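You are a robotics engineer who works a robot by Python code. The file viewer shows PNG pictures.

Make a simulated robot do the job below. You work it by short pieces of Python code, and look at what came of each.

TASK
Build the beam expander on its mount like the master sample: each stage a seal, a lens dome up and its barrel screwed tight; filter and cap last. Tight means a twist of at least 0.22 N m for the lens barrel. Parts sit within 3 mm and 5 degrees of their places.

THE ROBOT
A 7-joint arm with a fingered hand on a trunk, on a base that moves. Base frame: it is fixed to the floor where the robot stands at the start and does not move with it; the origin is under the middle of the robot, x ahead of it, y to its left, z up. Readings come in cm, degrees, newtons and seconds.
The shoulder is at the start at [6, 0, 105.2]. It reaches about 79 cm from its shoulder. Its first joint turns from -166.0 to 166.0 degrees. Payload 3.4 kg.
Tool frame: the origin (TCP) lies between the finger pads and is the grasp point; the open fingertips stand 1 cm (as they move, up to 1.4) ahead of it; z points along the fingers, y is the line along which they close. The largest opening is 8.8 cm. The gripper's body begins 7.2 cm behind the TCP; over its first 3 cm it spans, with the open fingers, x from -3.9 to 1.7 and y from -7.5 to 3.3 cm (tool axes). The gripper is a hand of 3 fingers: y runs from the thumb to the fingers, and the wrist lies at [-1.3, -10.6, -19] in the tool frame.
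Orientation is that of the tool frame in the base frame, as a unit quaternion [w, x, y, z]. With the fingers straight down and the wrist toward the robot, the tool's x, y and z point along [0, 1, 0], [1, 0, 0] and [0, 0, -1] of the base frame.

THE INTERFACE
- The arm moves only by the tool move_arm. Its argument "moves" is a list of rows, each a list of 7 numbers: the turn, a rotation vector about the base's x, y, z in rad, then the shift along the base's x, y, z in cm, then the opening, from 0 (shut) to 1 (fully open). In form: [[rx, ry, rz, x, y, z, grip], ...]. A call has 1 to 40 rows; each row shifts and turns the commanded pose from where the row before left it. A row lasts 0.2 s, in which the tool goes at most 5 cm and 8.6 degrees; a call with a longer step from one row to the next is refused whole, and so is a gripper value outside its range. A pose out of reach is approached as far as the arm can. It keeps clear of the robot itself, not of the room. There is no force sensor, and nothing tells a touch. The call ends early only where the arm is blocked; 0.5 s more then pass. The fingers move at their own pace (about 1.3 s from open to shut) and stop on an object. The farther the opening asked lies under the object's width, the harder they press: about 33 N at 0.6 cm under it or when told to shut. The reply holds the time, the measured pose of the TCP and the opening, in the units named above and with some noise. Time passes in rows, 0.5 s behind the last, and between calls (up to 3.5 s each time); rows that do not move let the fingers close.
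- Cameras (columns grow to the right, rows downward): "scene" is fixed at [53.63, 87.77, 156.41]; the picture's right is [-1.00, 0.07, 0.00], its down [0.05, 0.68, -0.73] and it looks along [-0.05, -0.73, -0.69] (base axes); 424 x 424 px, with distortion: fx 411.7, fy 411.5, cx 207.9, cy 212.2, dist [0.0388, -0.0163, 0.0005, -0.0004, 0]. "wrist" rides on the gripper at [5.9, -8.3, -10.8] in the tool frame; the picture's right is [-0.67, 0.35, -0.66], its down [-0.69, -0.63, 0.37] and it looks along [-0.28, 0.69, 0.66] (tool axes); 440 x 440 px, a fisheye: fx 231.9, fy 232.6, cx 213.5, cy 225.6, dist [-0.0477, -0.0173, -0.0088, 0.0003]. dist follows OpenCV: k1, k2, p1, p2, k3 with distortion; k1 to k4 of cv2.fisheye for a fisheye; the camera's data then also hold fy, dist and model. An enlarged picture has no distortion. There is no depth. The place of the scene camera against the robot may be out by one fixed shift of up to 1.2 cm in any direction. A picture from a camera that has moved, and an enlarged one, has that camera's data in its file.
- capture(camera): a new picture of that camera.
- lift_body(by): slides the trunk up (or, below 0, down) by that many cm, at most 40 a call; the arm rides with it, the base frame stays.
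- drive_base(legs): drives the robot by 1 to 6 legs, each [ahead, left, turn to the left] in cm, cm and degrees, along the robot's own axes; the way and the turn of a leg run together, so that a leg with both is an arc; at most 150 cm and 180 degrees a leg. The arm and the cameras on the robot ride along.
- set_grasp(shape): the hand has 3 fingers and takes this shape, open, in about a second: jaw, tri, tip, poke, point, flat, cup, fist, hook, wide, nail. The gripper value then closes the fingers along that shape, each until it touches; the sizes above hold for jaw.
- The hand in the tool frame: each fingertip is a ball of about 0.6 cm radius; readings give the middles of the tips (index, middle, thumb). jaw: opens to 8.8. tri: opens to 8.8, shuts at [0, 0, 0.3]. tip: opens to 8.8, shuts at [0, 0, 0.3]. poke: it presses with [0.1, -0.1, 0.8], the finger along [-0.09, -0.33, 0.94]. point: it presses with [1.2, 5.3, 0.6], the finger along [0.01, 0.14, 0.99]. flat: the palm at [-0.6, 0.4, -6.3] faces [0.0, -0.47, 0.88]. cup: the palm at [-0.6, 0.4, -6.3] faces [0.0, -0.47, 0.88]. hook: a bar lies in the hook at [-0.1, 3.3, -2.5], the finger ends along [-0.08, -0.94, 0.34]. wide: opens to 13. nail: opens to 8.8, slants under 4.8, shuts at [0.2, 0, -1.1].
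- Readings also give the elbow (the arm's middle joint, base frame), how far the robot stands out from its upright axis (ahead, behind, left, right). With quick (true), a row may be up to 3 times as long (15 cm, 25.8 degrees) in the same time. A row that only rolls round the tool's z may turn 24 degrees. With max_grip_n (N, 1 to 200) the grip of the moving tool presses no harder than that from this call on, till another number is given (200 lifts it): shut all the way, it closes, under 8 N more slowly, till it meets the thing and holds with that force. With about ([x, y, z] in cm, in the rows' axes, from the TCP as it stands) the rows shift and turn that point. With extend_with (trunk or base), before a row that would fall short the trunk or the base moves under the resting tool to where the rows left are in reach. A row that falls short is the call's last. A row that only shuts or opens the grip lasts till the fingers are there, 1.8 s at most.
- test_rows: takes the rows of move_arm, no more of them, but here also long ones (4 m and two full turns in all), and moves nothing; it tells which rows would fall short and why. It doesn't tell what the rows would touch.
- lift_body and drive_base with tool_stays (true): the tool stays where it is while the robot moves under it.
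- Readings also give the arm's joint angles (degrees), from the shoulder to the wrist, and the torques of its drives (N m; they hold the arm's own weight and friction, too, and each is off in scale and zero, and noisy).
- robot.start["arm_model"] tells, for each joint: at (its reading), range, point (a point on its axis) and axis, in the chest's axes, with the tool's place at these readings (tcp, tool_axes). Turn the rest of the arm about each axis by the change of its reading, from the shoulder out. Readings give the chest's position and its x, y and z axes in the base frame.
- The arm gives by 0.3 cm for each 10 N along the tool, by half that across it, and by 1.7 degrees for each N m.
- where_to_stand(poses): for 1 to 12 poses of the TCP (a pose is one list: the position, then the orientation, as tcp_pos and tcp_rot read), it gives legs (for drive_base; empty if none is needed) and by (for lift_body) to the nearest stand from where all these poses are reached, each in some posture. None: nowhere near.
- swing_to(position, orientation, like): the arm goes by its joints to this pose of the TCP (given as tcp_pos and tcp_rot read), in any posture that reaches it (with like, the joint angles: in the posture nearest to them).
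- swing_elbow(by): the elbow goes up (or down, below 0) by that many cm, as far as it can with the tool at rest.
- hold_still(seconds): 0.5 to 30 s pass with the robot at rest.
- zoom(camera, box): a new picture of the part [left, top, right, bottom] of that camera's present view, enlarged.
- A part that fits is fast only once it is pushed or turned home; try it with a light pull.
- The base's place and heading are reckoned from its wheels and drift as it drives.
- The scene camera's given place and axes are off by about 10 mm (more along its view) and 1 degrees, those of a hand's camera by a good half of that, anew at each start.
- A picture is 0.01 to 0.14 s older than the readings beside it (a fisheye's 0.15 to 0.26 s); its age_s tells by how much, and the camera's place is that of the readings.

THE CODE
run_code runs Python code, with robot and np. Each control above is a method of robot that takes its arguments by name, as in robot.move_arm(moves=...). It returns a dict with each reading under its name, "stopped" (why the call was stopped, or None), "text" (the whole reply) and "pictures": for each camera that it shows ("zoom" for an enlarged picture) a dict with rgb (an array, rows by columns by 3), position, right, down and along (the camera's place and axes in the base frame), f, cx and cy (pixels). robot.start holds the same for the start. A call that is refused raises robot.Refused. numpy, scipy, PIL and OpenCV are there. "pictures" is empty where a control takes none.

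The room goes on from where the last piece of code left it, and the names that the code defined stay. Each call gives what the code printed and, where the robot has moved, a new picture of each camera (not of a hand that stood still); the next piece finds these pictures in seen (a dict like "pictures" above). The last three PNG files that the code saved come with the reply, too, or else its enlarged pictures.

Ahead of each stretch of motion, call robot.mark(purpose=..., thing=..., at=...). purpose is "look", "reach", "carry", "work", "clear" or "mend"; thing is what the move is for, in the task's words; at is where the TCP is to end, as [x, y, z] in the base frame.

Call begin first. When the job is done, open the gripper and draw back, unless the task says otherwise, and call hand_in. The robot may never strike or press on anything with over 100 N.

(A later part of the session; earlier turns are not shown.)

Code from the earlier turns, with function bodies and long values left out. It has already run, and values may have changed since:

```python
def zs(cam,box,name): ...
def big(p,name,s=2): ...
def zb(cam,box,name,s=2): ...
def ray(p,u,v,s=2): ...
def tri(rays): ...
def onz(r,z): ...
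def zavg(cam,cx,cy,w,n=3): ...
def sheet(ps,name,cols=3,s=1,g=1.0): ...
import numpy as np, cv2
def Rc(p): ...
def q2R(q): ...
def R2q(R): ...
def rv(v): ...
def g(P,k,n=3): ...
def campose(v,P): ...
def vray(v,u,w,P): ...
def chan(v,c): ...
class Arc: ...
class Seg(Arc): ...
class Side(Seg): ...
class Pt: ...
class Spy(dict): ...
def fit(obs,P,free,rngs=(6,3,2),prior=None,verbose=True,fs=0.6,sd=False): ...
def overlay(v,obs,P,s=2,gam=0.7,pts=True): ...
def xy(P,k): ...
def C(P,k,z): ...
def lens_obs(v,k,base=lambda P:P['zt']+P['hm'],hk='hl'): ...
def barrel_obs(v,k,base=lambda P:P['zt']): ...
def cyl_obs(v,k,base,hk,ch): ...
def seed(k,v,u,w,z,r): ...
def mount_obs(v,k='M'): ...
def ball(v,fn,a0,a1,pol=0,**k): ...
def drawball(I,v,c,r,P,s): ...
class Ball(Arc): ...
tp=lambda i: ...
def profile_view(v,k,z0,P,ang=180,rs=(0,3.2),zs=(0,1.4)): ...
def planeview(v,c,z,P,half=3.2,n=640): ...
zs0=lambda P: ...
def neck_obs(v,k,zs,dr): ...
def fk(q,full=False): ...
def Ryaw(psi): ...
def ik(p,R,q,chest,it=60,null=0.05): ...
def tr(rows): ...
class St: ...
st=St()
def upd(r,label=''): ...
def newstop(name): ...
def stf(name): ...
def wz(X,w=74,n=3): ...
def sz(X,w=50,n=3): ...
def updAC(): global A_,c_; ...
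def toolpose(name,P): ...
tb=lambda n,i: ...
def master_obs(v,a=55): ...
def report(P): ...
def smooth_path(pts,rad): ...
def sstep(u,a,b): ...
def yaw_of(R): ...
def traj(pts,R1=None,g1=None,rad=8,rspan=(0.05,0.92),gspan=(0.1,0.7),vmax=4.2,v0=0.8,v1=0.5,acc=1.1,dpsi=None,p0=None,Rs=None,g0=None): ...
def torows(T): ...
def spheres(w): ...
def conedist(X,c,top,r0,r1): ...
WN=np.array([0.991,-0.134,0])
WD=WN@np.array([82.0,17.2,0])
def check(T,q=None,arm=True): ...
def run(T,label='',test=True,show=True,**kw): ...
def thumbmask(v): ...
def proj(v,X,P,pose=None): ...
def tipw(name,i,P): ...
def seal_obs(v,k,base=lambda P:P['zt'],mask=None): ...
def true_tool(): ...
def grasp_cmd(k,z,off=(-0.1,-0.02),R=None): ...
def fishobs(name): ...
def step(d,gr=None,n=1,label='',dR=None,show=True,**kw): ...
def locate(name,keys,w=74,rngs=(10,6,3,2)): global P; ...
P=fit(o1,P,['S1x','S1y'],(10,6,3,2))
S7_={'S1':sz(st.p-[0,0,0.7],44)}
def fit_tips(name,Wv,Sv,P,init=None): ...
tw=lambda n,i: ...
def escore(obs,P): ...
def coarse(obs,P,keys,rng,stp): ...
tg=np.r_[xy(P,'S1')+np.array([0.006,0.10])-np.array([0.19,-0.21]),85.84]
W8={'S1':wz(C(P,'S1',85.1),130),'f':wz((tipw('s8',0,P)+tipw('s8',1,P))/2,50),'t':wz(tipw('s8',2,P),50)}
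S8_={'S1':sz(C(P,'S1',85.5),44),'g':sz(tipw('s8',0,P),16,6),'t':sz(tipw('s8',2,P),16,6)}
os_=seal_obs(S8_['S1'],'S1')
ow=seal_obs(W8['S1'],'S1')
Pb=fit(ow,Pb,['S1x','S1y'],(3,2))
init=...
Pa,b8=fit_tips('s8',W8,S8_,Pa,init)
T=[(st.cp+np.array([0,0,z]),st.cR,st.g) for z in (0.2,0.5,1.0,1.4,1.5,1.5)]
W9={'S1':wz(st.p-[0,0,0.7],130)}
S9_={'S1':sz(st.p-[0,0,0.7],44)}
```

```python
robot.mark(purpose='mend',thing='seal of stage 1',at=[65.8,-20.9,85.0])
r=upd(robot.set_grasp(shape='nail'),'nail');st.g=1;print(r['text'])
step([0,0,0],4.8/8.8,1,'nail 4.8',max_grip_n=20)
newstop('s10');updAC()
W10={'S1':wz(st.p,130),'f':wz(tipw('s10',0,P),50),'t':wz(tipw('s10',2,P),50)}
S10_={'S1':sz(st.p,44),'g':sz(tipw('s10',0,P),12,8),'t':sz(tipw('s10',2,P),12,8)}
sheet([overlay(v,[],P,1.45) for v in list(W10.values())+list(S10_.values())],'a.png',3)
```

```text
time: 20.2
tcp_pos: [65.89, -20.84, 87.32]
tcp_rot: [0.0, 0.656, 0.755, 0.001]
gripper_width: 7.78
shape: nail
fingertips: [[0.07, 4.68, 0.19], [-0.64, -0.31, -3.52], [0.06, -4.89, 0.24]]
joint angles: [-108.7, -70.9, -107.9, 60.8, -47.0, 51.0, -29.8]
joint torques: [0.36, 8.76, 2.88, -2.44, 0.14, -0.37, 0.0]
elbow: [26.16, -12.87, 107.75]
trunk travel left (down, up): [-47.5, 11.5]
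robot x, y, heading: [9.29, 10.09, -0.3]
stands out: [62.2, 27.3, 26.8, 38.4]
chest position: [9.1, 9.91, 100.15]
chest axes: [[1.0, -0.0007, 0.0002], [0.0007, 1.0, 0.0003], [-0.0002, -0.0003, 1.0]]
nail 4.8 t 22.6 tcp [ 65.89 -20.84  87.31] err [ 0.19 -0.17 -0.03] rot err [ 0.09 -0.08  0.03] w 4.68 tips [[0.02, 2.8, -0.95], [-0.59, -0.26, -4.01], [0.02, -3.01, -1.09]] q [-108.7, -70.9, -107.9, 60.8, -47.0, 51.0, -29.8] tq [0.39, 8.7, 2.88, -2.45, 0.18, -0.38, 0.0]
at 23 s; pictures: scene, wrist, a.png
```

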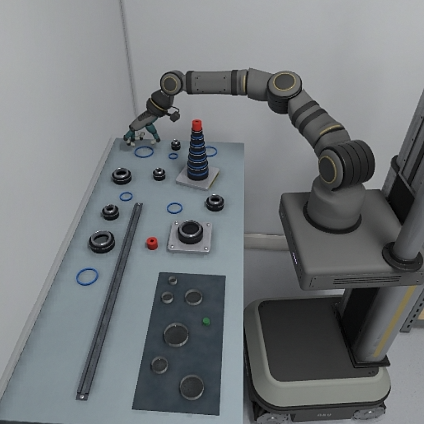

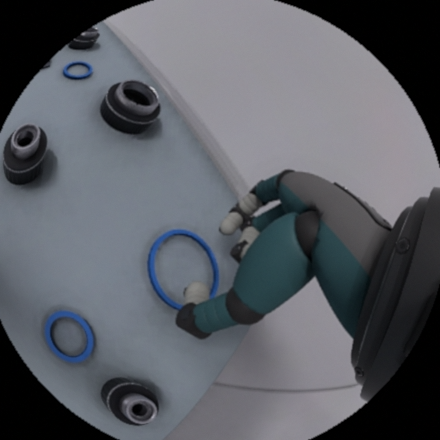

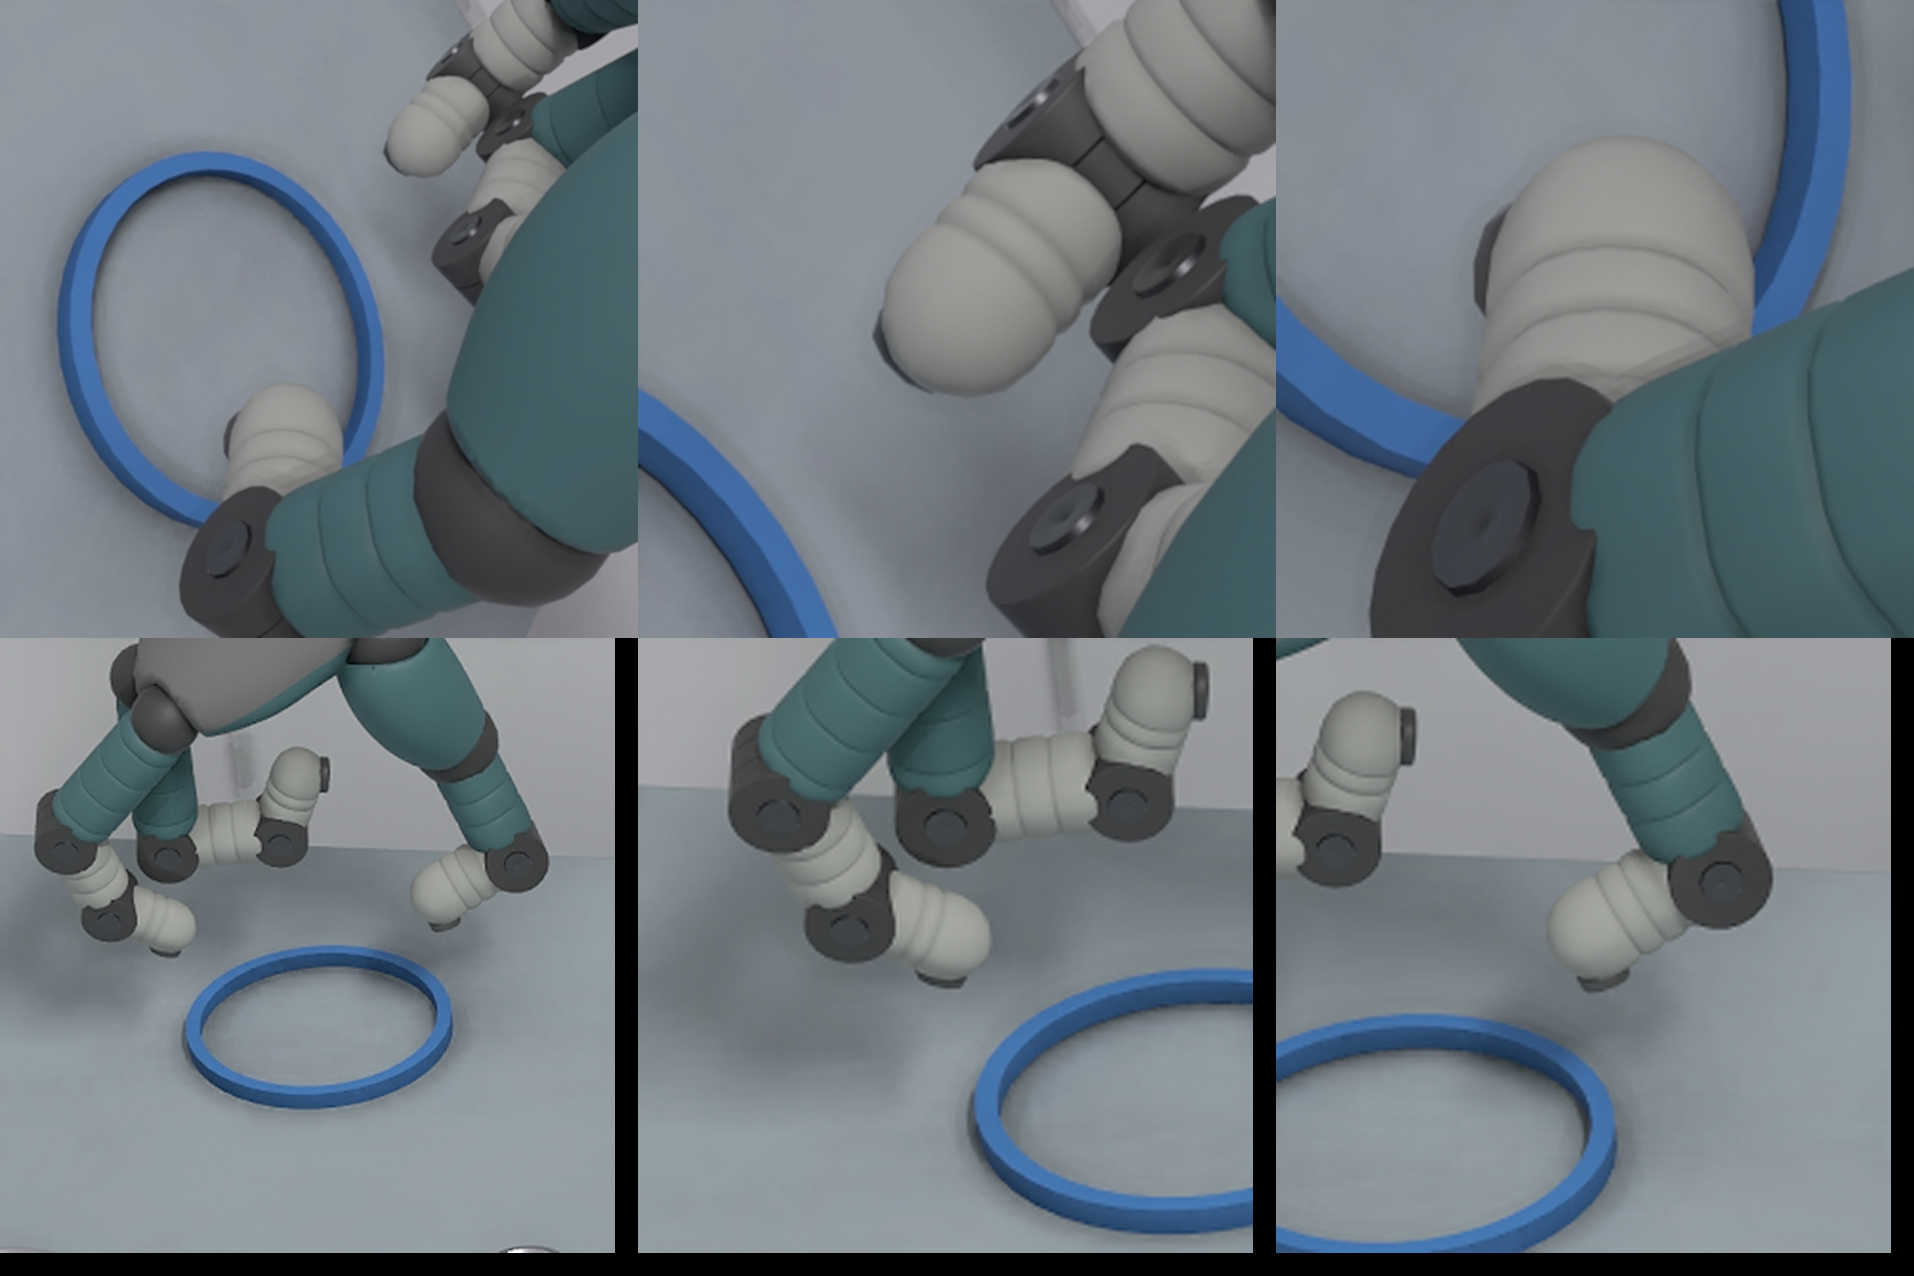

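```python
V10,o10=locate('s10',['B2','B4','S5','S6','B6','B5'],rngs=(14,10,6,3,2))
os_=seal_obs(S10_['S1'],'S1')
P=coarse(os_,P,['S1x','S1y'],0.4,0.05);P=fit(os_,P,['S1x','S1y'],(3,2));print(xy(P,'S1'))
tg=grasp_cmd('S1',0,off=(0.02,-0.1));tg[2]=84.70;print(tg,st.cp)
T=traj([tg+[0,0,1.0],tg],g1=5.6/8.8,gspan=(-0.1,0.0),rad=1.0,vmax=0.8,v0=0.3,v1=0.2,acc=0.3)
run(T+[T[-1]]*2,'nails down',test=False)
def look(name,k,z=85.2,w=130):
    newstop(name);updAC()
    Wv={'o':wz(C(P,k,z),w),'f':wz(tipw(name,0,P),50),'t':wz(tipw(name,2,P),50)}
    Sv={'o':sz(C(P,k,z+0.3),44),'g':sz(tipw(name,0,P),24,6),'t':sz(tipw(name,2,P),24,6)}
    sheet([overlay(v,[],P,1.45) for v in list(Wv.values())+list(Sv.values())],'a.png',3)
    return Wv,Sv
W11,S11=look('s11','S1')
```

```text
n 495 med|r| 0.20 out 4%
tool [ 65.891 -20.833  87.113] [-0.019 -0.063 -0.059] [0.015 0.042 0.011]
n 112 med|r| 0.23 out 0%
[ 65.773 -20.966]
[ 65.687 -20.809  84.7  ] [ 65.702 -20.67   87.34 ]
nails down t 24.5 tcp [ 65.88 -20.91  85.16] err [ 0.19 -0.1   0.46] rot err [-0.05 -0.41  0.03] w 5.56 tips [[0.02, 3.39, -0.63], [-0.59, -0.26, -4.01], [-0.12, -3.32, -0.71]] q [-108.7, -73.1, -109.0, 61.4, -47.8, 48.5, -30.5] tq [0.92, 5.82, 0.2, -1.19, -0.61, 0.62, -0.03]
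at 25 s; pictures: scene, wrist, a.png
```

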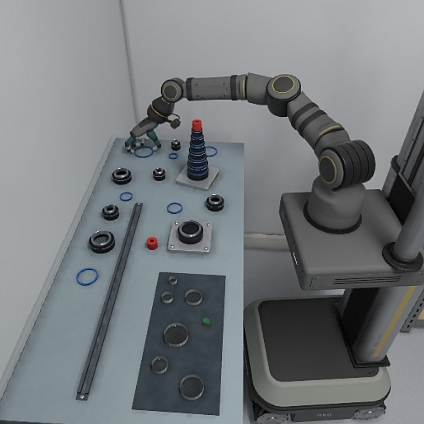

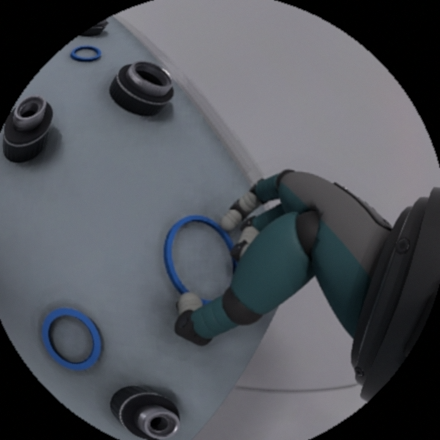

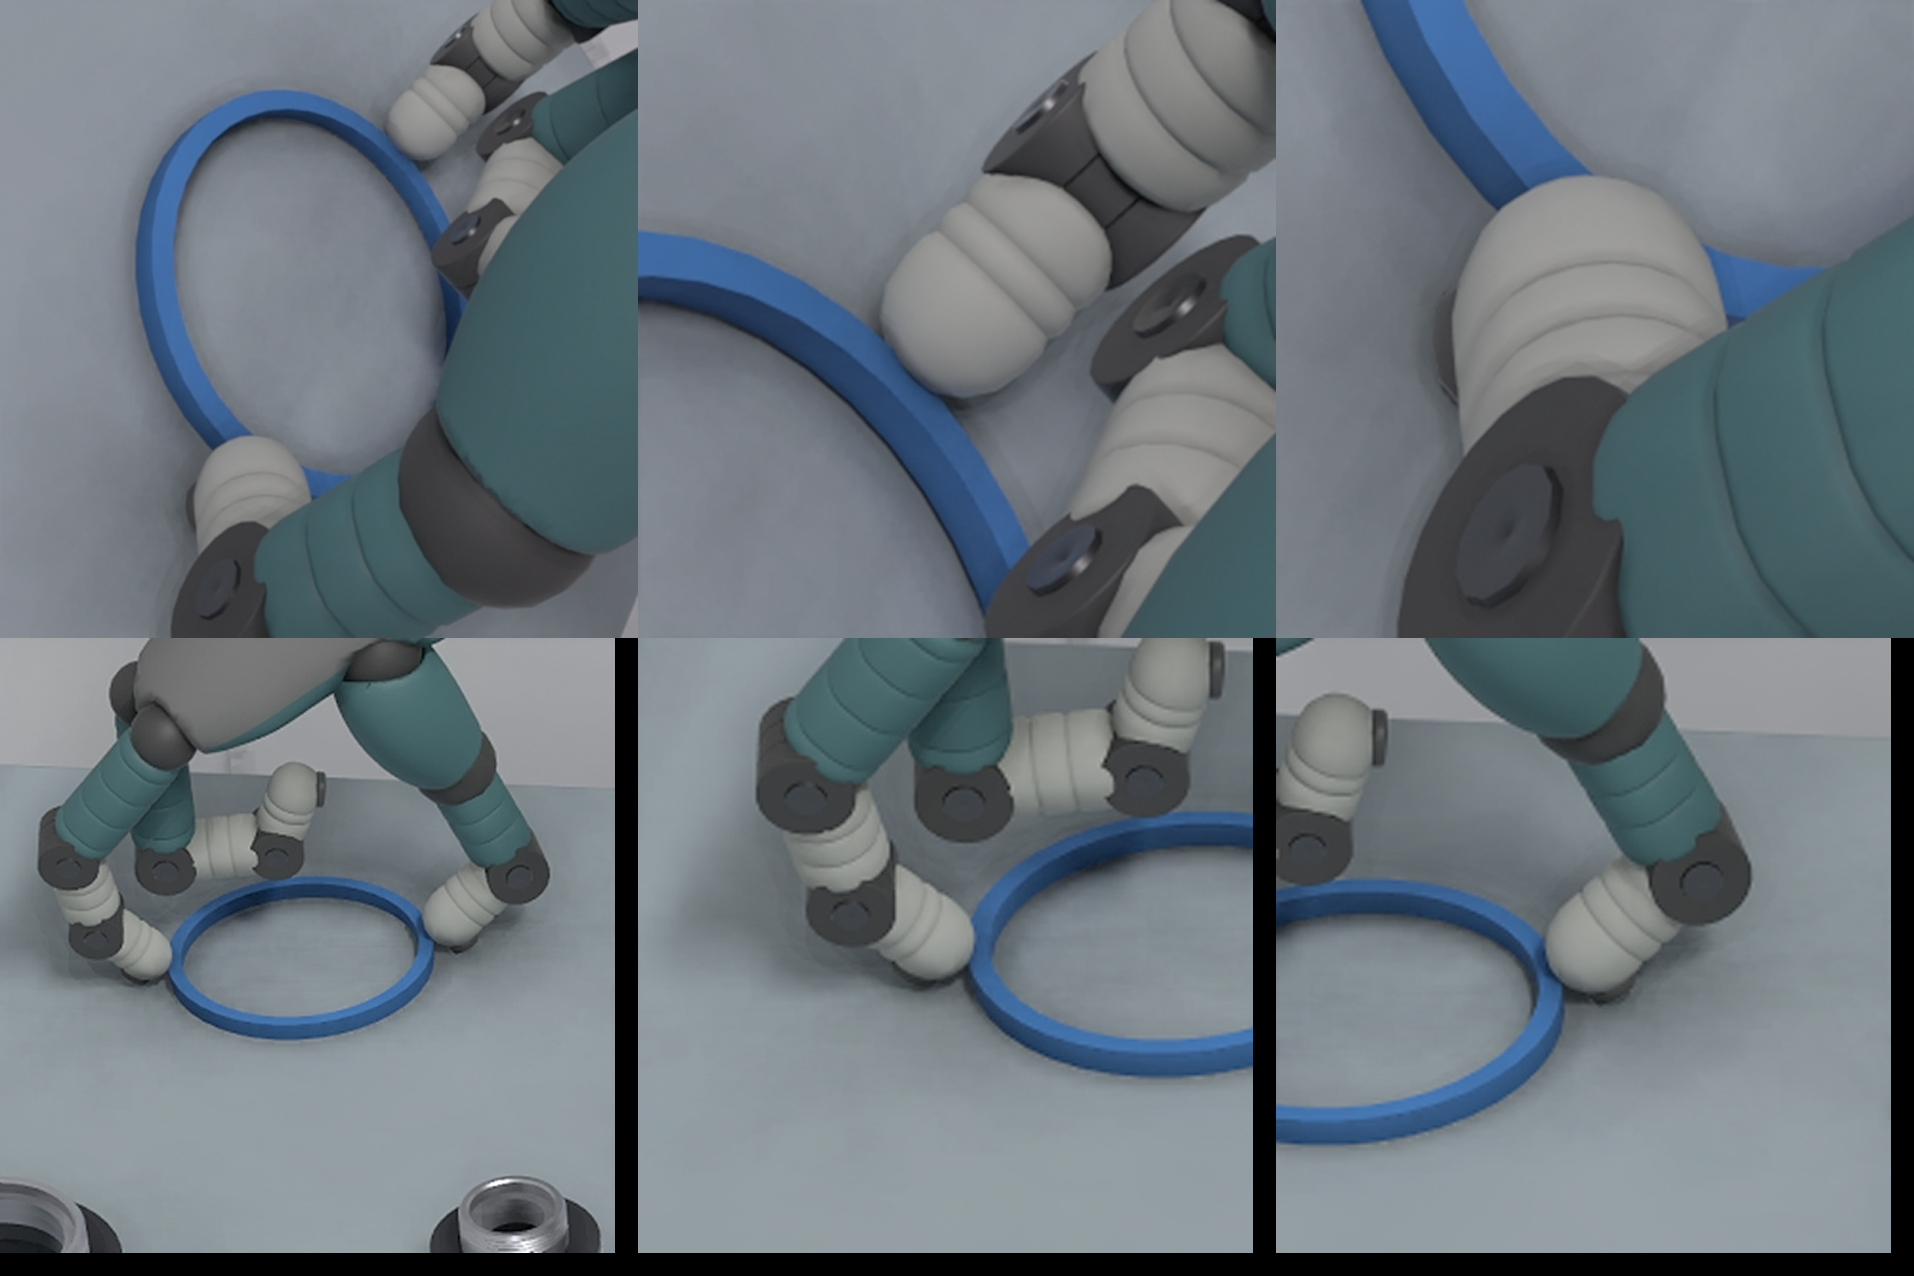

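```python
step([0,0,0],4.2/8.8,1,'shut',max_grip_n=5)
step([0,0,0],None,2,'wait')
W12,S12=look('s12','S1')
```

```text
shut t 25.3 tcp [ 65.87 -21.06  85.12] err [ 0.18 -0.25  0.42] rot err [ 0.03 -0.48  0.03] w 5.34 tips [[-0.04, 3.12, -0.83], [-0.68, -0.29, -4.27], [-0.04, -3.25, -0.83]] q [-108.6, -73.1, -109.0, 61.4, -47.9, 48.4, -30.4] tq [0.91, 6.46, 0.79, -0.78, -0.4, 0.52, -0.07]
wait t 25.9 tcp [ 65.94 -20.98  84.89] err [ 0.25 -0.17  0.19] rot err [ 0.11 -0.4   0.03] w 5.04 tips [[0.01, 3.1, -0.89], [-0.73, -0.26, -4.78], [0.0, -3.17, -1.01]] q [-108.6, -73.2, -109.1, 61.5, -47.9, 48.4, -30.5] tq [1.13, 6.82, 1.24, -1.66, -0.32, 0.26, -0.12]
at 26 s; pictures: scene, wrist, a.png
```

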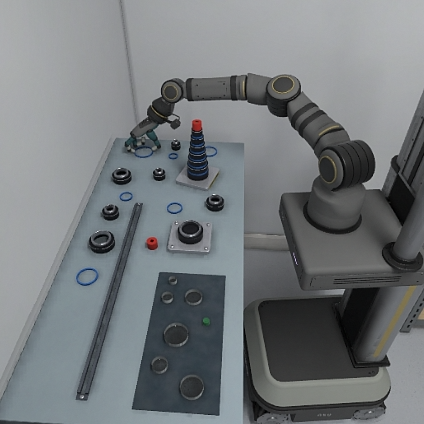

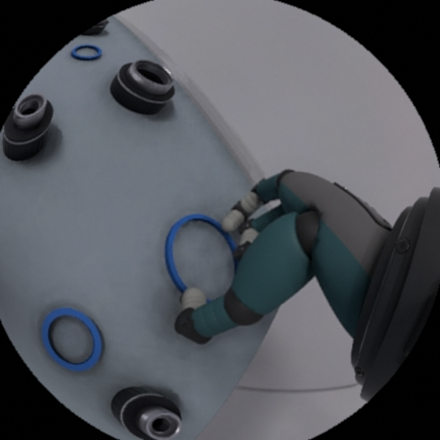

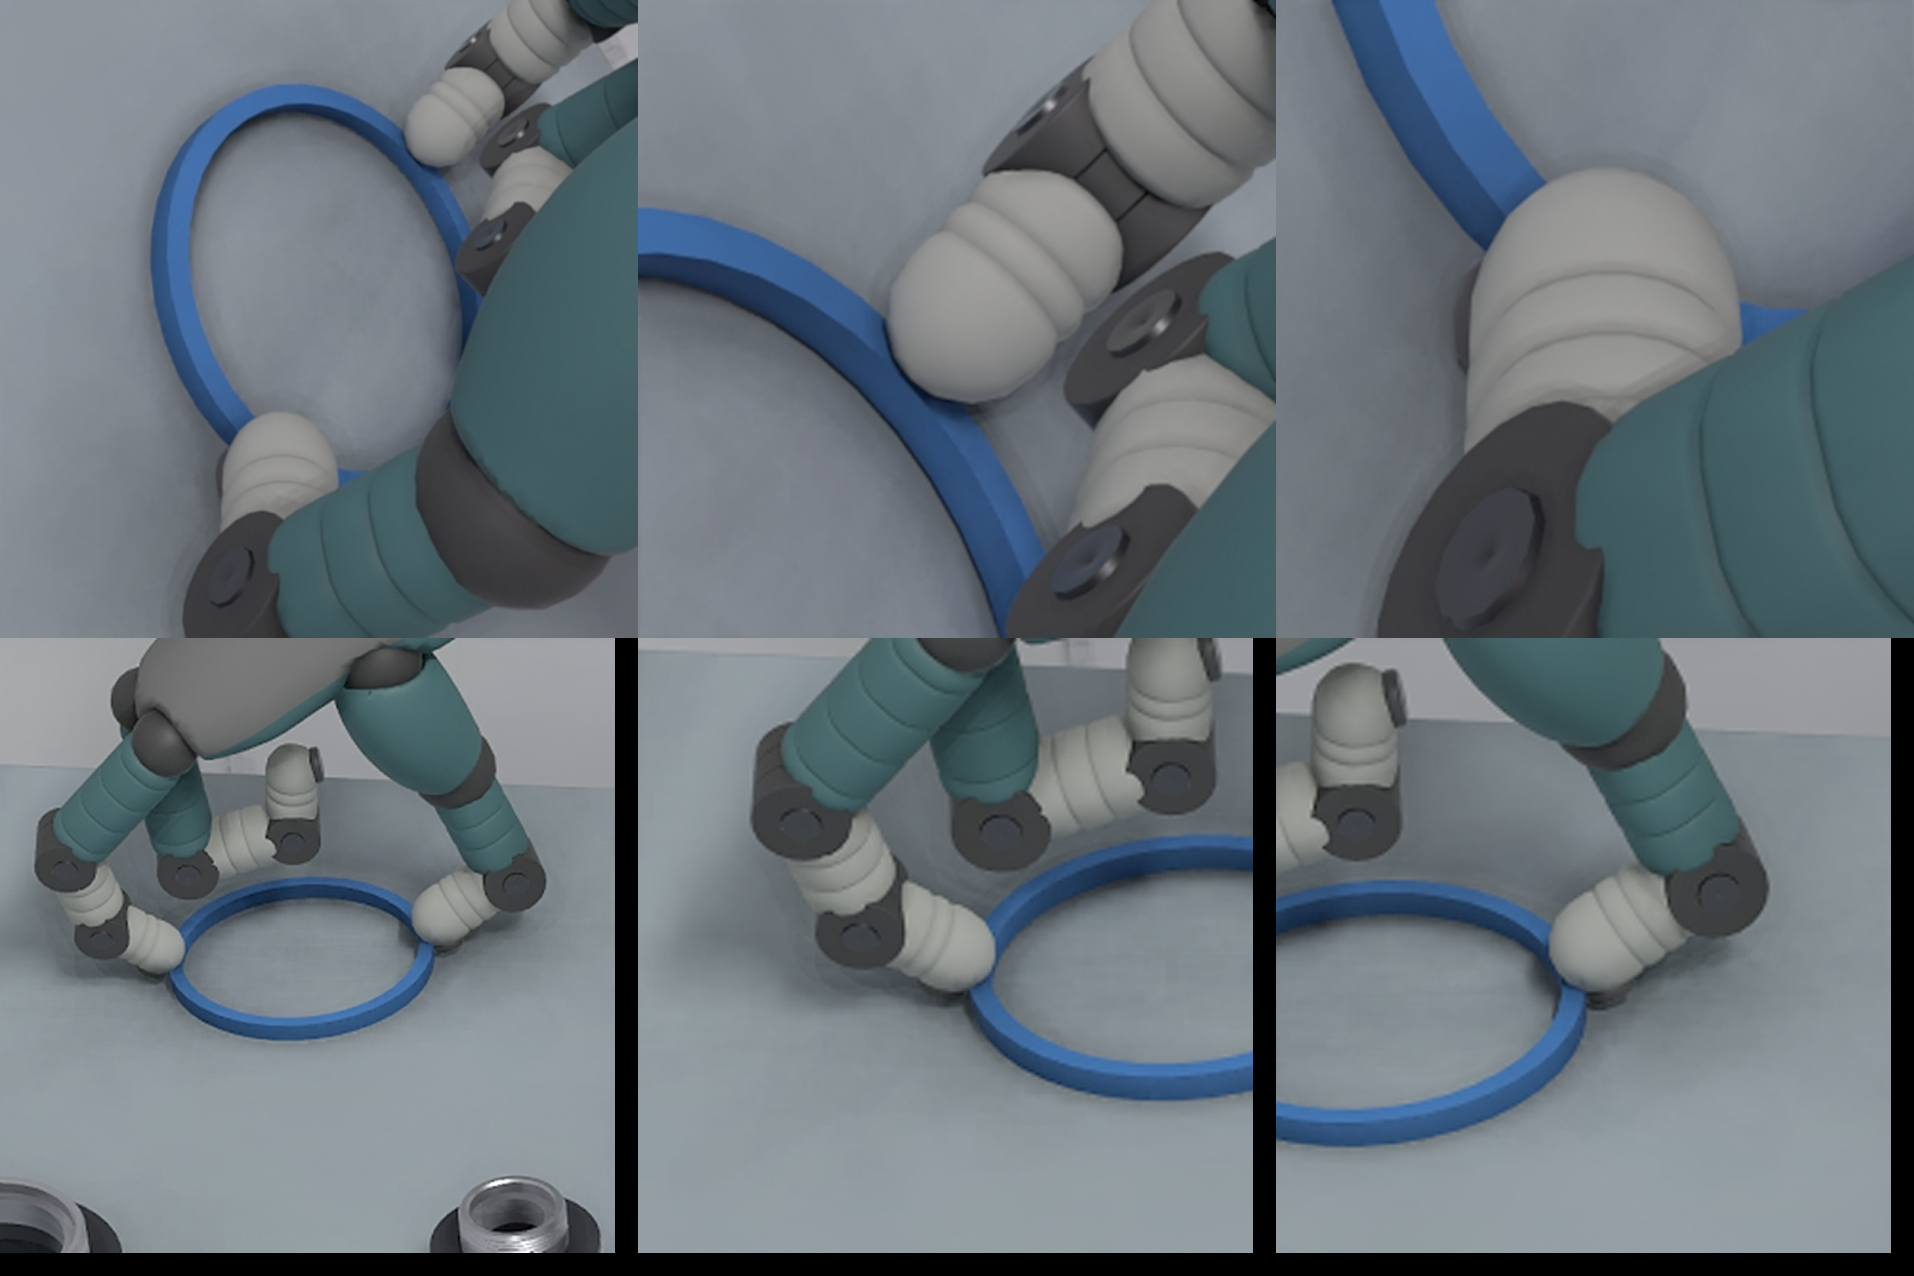

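```python
robot.mark(purpose='carry',thing='seal of stage 1',at=[52.55,17.4,88.0])
step([0,0,0],None,1,'wait')
T=[(st.cp+np.array([0,0,z]),st.cR,st.g) for z in (0.5,1.3,2.1,2.4,2.4,2.4)]
run(T,'lift S1',test=False)
W13,S13=look('s13','S1',87.2)
```

```text
wait t 26.2 tcp [ 65.94 -20.98  84.89] err [ 0.25 -0.17  0.19] rot err [ 0.11 -0.4   0.03] w 5.04 tips [[0.01, 3.1, -0.89], [-0.73, -0.26, -4.78], [0.0, -3.17, -1.01]] q [-108.6, -73.2, -109.1, 61.5, -47.9, 48.4, -30.5] tq [1.17, 6.94, 1.26, -1.48, -0.32, 0.26, -0.07]
lift S1 t 27.5 tcp [ 65.79 -20.95  87.01] err [ 0.1  -0.14 -0.09] rot err [ 0.1  -0.24  0.03] w 5.04 tips [[0.01, 3.1, -0.89], [-0.73, -0.26, -4.78], [-0.04, -3.14, -0.9]] q [-108.7, -71.4, -108.0, 60.5, -47.1, 50.9, -30.2] tq [0.65, 8.91, 3.03, -2.65, 0.21, -0.3, -0.05]
at 28 s; pictures: scene, wrist, a.png
```

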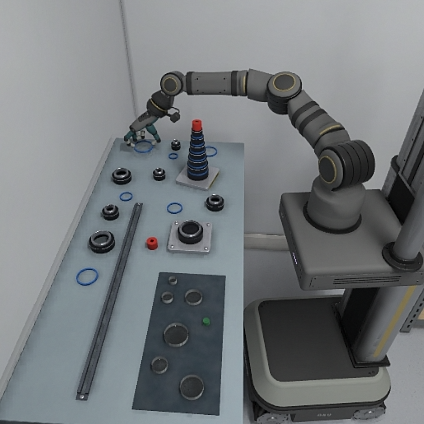

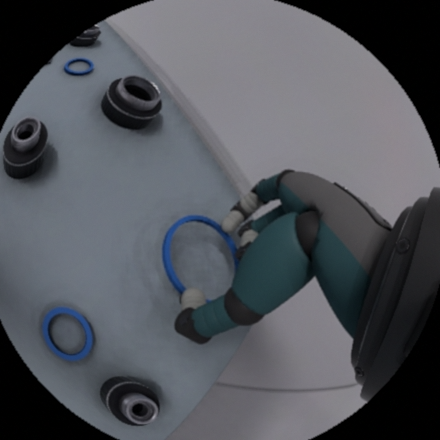

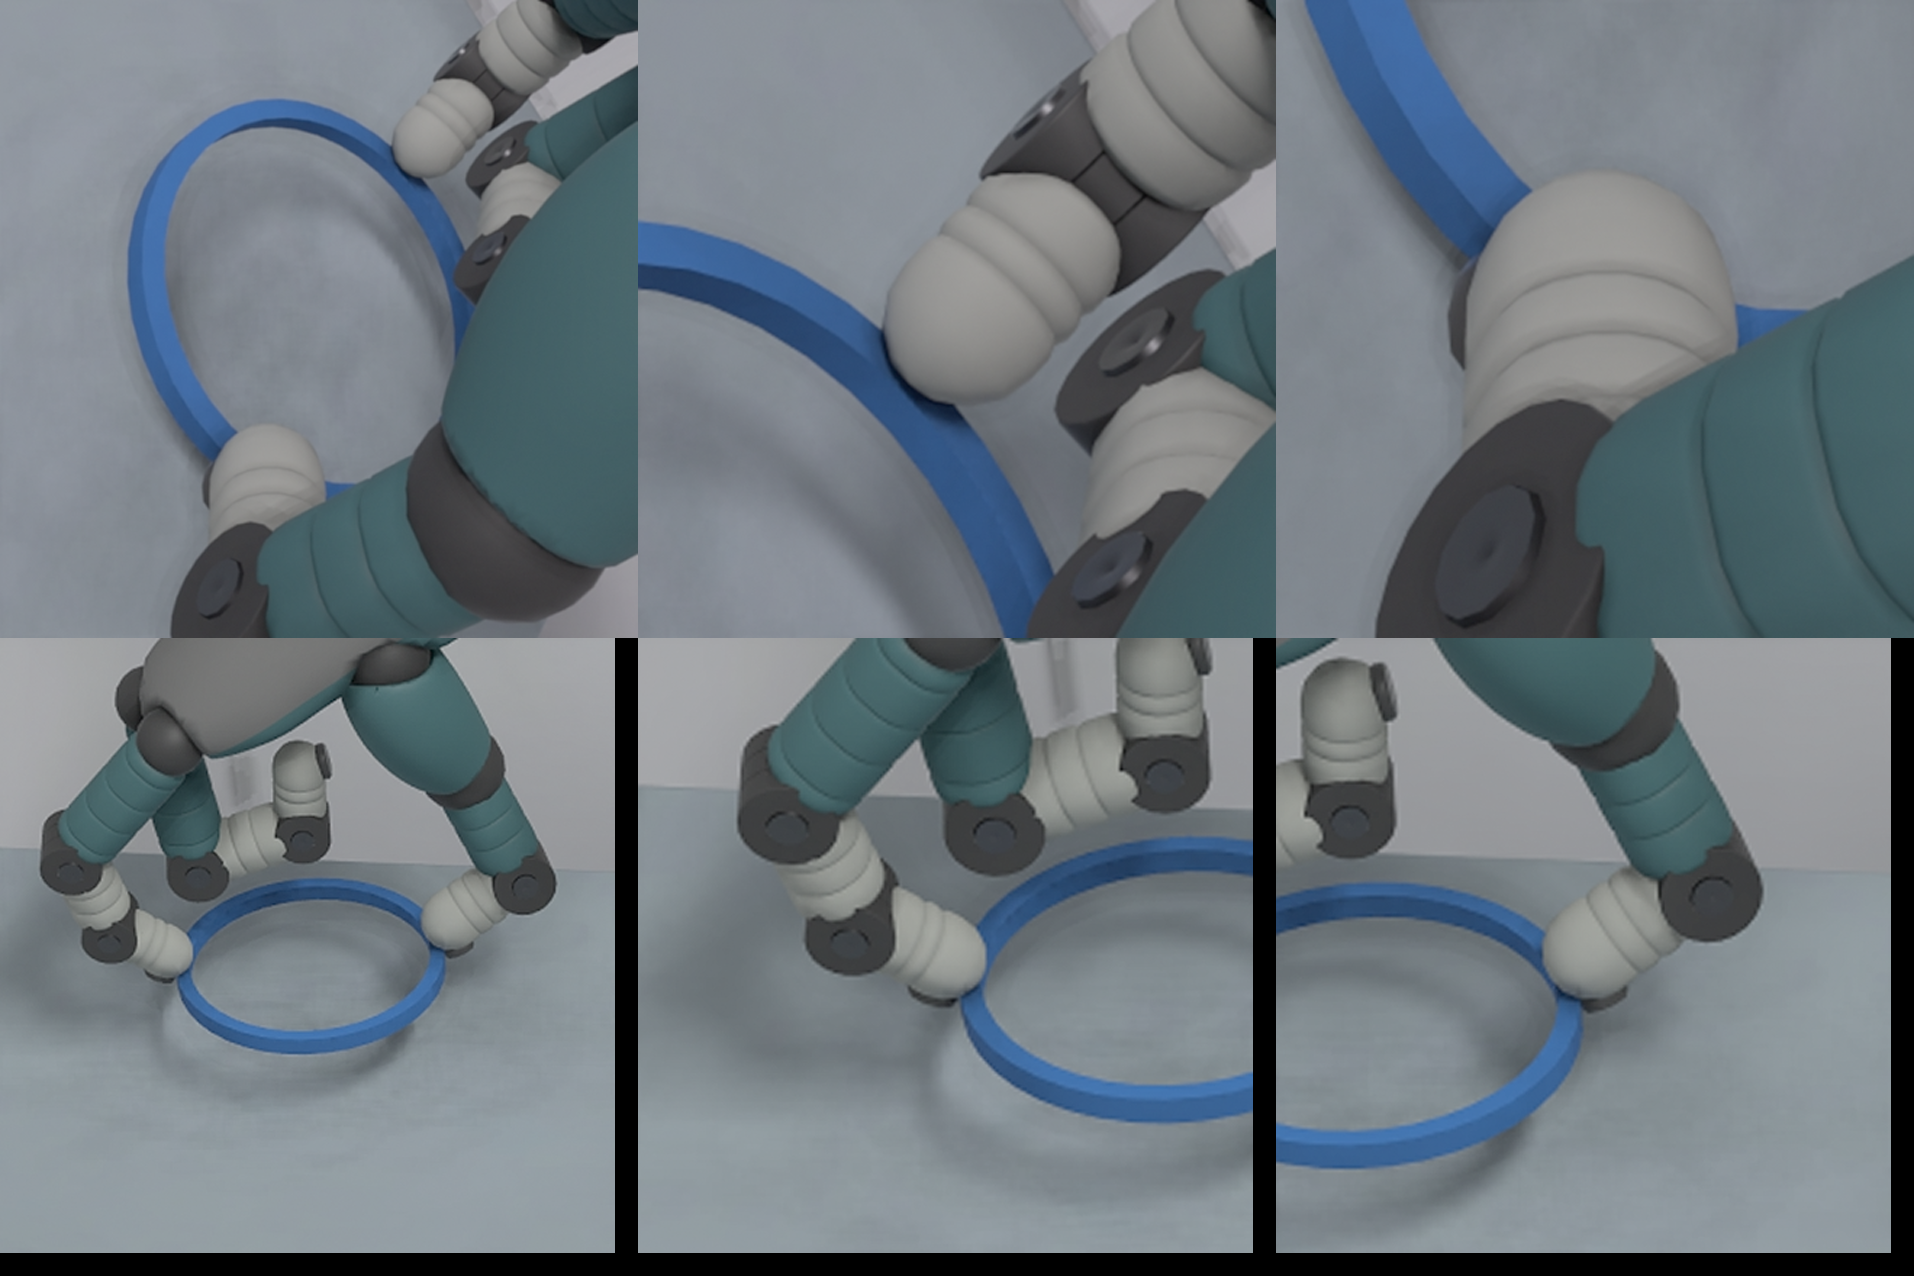

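```python
def nrm(P,k): 
    n=np.array([np.radians(P.get(k+'a',0.)),np.radians(P.get(k+'b',0.)),1.]);return n/np.linalg.norm(n)
def pt3(P,k,h): return np.array([P[k+'x'],P[k+'y'],P[k+'z']])+h*nrm(P,k)
def circ(k,h,r): return lambda P:(pt3(P,k,h),r,nrm(P,k))
class BArc(Arc):
    def res(s,P,pose=None): return ((((s.uv(P,pose)-s.e)*s.n).sum(1)-s.pol*P.get('eb_'+s.v['cam'],0.)*s.v['f']/1000)*s.w)[s.ok]
    def uv(s,P,pose=None): P.get('eb_'+s.v['cam'],0.); return Arc.uv(s,P,pose)
def bluemask(v):
    I=np.asarray(v['rgb'],np.float32); blue=((I[...,2]-I[...,1])>22)&((I[...,2]-I[...,0])>45)
    near=cv2.dilate(blue.astype(np.uint8),np.ones((7,7),np.uint8))
    fing=((I[...,0]-I[...,2]>-2)&(I.mean(2)>90))|((I[...,1]-I[...,0]>12)&(I[...,2]-I[...,1]<12)&(I[...,0]<75))
    fing=cv2.dilate(cv2.morphologyEx(fing.astype(np.uint8),cv2.MORPH_OPEN,np.ones((7,7),np.uint8)),np.ones((11,11),np.uint8))
    ok=(near>0)&(fing==0)
    return lambda e: ok[np.clip(e[:,1].astype(int),0,ok.shape[0]-1),np.clip(e[:,0].astype(int),0,ok.shape[1]-1)]
RO={i:2.95-0.3*(i-1) for i in range(1,7)}
def hseal(v,k,i):
    m=bluemask(v);ro=RO[i];ri=ro-0.3
    return [BArc(v,circ(k,.4,ro),95,265,-1,'b',mask=m),BArc(v,circ(k,0,ro),-70,70,-1,'b',mask=m),
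            BArc(v,circ(k,.4,ri),-65,65,1,'b',mask=m),BArc(v,circ(k,0,ri),120,240,1,'b',mask=m)]
pf=lambda k:[k+s for s in 'xyzab']
V13,o13=locate('s13',['B2','B4','S5','S6','B6','B5'],rngs=(14,10,6,3,2))
pT,RT=true_tool()
P.update(Hx=pT[0],Hy=pT[1],Hz=pT[2]-0.05,Ha=0,Hb=3)
oh=hseal(S13['o'],'H',1)+hseal(W13['o'],'H',1)
P=coarse(oh,P,['Hx','Hy','Hz'],0.3,0.1)
P=fit(oh,P,pf('H')+['eb_scene','eb_wrist'],(8,5,3,2),sd=True)
print({k:(round(P[k],3),round(P['_sd'][k],3)) for k in pf('H')+['eb_scene','eb_wrist']})
print('in tool',RT.T@(pt3(P,'H',0)-pT),RT.T@nrm(P,'H'))
sheet([overlay(v,oh,P,2.2) for v in (W13['o'],S13['o'])],'a.png',2)
```

```text
n 495 med|r| 0.22 out 7%
tool [ 65.851 -21.04   86.731] [ 0.179 -0.075 -0.292] [-0.121  0.038  0.09 ]
n 173 med|r| 0.45 out 2%
{'Hx': (np.float64(65.722), 0.006), 'Hy': (np.float64(-20.923), 0.006), 'Hz': (np.float64(86.984), 0.007), 'Ha': (-0.383, 0.14), 'Hb': (3.671, 0.117), 'eb_scene': (-0.043, 0.033), 'eb_wrist': (-0.295, 0.229)}
in tool [ 0.134 -0.111 -0.253] [ 0.066  0.005 -0.998]
at 28 s; pictures: a.png
```

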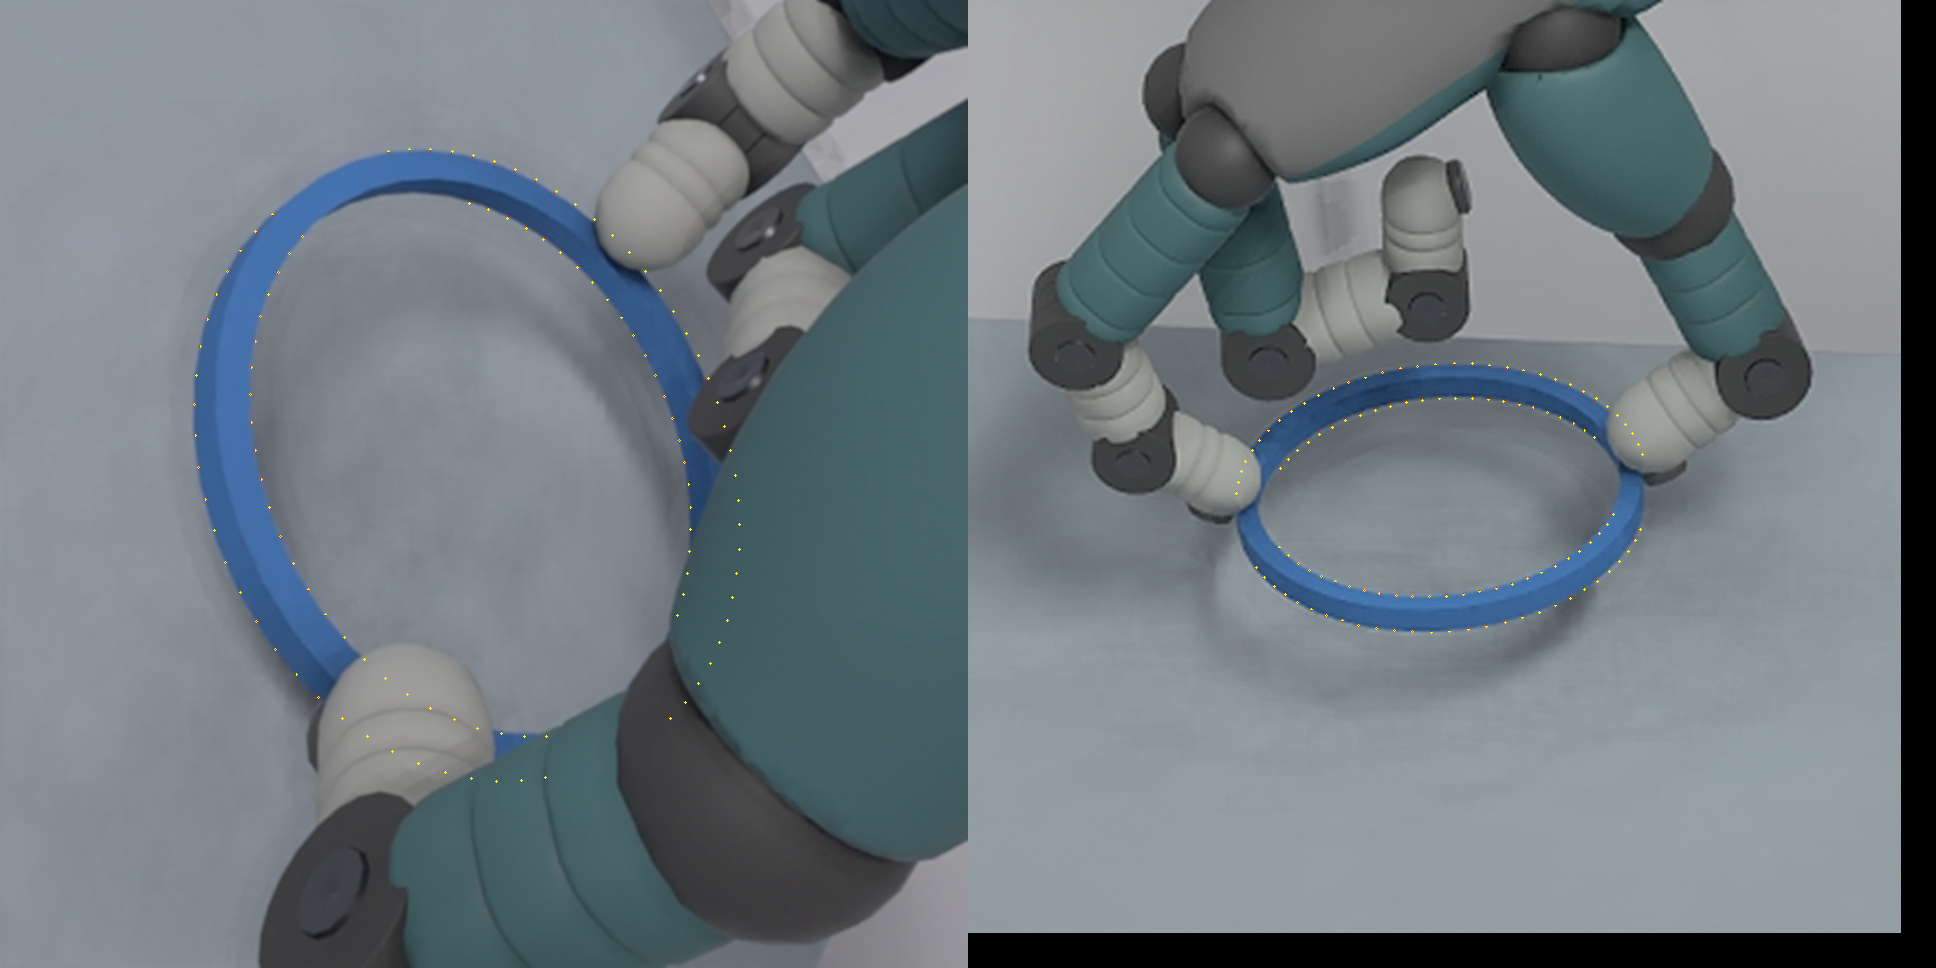

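```python
def spheres(w):
    h=w/2+0.6
    S=[(0.5,h,0.3,.7),(-.9,h,.3,.7),(0,-h,.3,.7),(1,h+1.2,-2,.9),(-1.3,h+1.2,-2,.9),(1.2,max(h+1.5,3.8),-4,1),(-1.5,max(h+1.5,3.8),-4,1),(0,-h-1.5,-2,.9),(0,-4.5,-6.5,1.5),
       (-.5,1,-8.5,2.6),(-1.3,-3.5,-11.5,3.2),(-1.3,-6.5,-13.7,4.5),(-1.3,-10.6,-19,4.5),(6.4,-9.2,-11.6,2.5)]
    if st.held: S.append((0,0,0,st.held))
    return np.array(S,float)
def check(T,q=None,arm=True):
    q=st.q.copy() if q is None else q; res={'master':99,'tower':99,'wall':99,'reach':0,'j6':999,'elz':999}; who={}
    for i,(p,R,gg) in enumerate(T):
        S=spheres(8.8*gg if not st.held else 2*st.held); X=p+S[:,:3]@R.T; r=S[:,3]; wr=p+R@np.array([-1.3,-10.6,-19])
        res['reach']=max(res['reach'],np.linalg.norm(wr-st.chest-np.array([6.08,-.11,0])))
        q,e,el=ik(p,R,q,st.chest,5,null=0); res['j6']=min(res['j6'],abs(np.degrees(q[5]))); res['elz']=min(res['elz'],el[2])
        _,_,ax,pt=fk(q,True); f0=pt[4]+st.chest
        X=np.r_[X,[wr+(f0-wr)*t for t in (.2,.4,.6,.8,1)],[el]]; r=np.r_[r,[4.2,4.2,4.2,4.5,5,6]]
        ds={'master':conedist(X,xy(P,'Q'),103.2,3.1,1.3)-r,'wall':WD-X@WN-r}
        d=conedist(X,xy(P,'M'),st.tower,3.1,1.3)-r
        if np.hypot(*(p[:2]-xy(P,'M')))<2.5: d[:10]=99; d[14:15 if st.held else 14]=99
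        ds['tower']=d
        for k,d in ds.items():
            if d.min()<res[k]: res[k]=float(d.min());who[k]=(i,int(d.argmin()))
    check.q=q
    return {k:round(float(x),1) for k,x in res.items()},who,np.degrees(q).round(0)
def level_R(psi,n_tool):
    R=Ryaw(psi); n=R@n_tool; ax=np.cross(n,[0,0,1.]); return rv(ax/max(np.linalg.norm(ax),1e-9)*np.arcsin(min(1,np.linalg.norm(ax))))@R
n_tool=st.cR.T@nrm(P,'H'); off_tool=st.cR.T@(pt3(P,'H',0)-st.cp); print(n_tool,off_tool)
st.held=3.0;st.tower=88.85
for psi in (10,25):
  R1=level_R(psi,n_tool); tg=np.r_[xy(P,'M'),89.55]-R1@off_tool
  for via in ([[65.7,-20.5,98],[62,0,103]],[[65.7,-20.5,100],[62,2,106]]):
    T=traj(via+[np.r_[tg[:2],97],tg],R1,rad=[8,15,6],vmax=3.8,acc=0.8)
    print(psi,len(T),check(T),robot.test_rows(moves=torows(T))['text'][:60])
```

```text
[ 0.064  0.002 -0.998] [-0.118  0.019  0.116]
10 19 ({'master': 5.9, 'tower': 6.9, 'wall': 4.8, 'reach': 53.3, 'j6': 13.9, 'elz': 108.2}, {'master': (8, 7), 'wall': (0, 6), 'tower': (13, 14)}, array([-84., -13., -73., 135., -33.,  14.,  28.])) every row is in reach
fingertips at the last pose, as now be
10 19 ({'master': 6.5, 'tower': 8.1, 'wall': 4.8, 'reach': 53.9, 'j6': 13.8, 'elz': 108.2}, {'master': (0, 13), 'wall': (0, 6), 'tower': (13, 14)}, array([-83., -13., -73., 135., -33.,  14.,  28.])) every row is in reach
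fingertips at the last pose, as now be
25 19 ({'master': 5.8, 'tower': 6.9, 'wall': 4.8, 'reach': 53.4, 'j6': 19.2, 'elz': 108.2}, {'master': (8, 7), 'wall': (0, 6), 'tower': (13, 14)}, array([-94., -28., -84., 132., -37.,  19.,  10.])) every row is in reach
fingertips at the last pose, as now be
25 19 ({'master': 6.5, 'tower': 8.1, 'wall': 4.8, 'reach': 54.1, 'j6': 19.0, 'elz': 108.2}, {'master': (0, 13), 'wall': (0, 6), 'tower': (13, 14)}, array([-94., -28., -84., 132., -36.,  19.,   9.])) every row is in reach
fingertips at the last pose, as now be
at 28 s; pictures: scene, wrist
```

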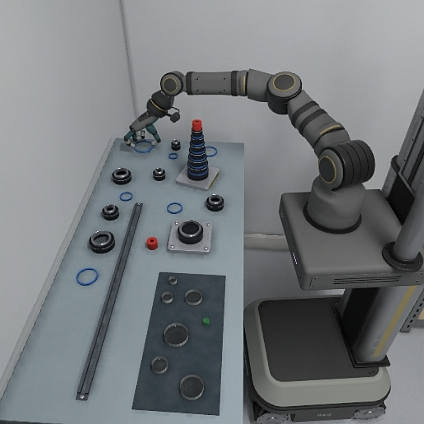

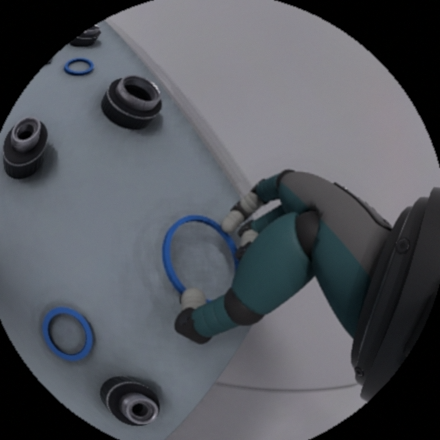

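```python
R1=level_R(15,n_tool); tg=np.r_[xy(P,'M'),89.6]-R1@off_tool
robot.mark(purpose='carry',thing='seal of stage 1',at=[52.55,17.4,88.0])
T=traj([[65.7,-20.5,98],[62,0,103],np.r_[tg[:2],97],tg],R1,rad=[8,15,6],vmax=3.6,acc=0.7,v0=0.5,v1=0.3)
run(T+[T[-1]]*2,'over mount')
newstop('s14');updAC()
Mc=C(P,'M',88.8)
W14={'o':wz(Mc,140)};S14={'o':sz(Mc,60)}
sheet([overlay(v,[],P,2.2) for v in (W14['o'],S14['o'])],'a.png',2)
```

```text
over mount t 32.0 tcp [52.64 17.49 89.69] err [ 0.14 -0.03 -0.03] rot err [-0.15 -0.28 -0.21] w 4.25 tips [[0.1, 2.57, -1.06], [-0.67, -0.33, -4.01], [-0.06, -2.78, -1.26]] q [-89.1, -17.6, -79.6, 133.6, -33.6, 14.8, 20.6] tq [0.51, 0.91, 0.29, -4.82, -0.1, -0.53, -0.03]
at 32 s; pictures: scene, wrist, a.png
```

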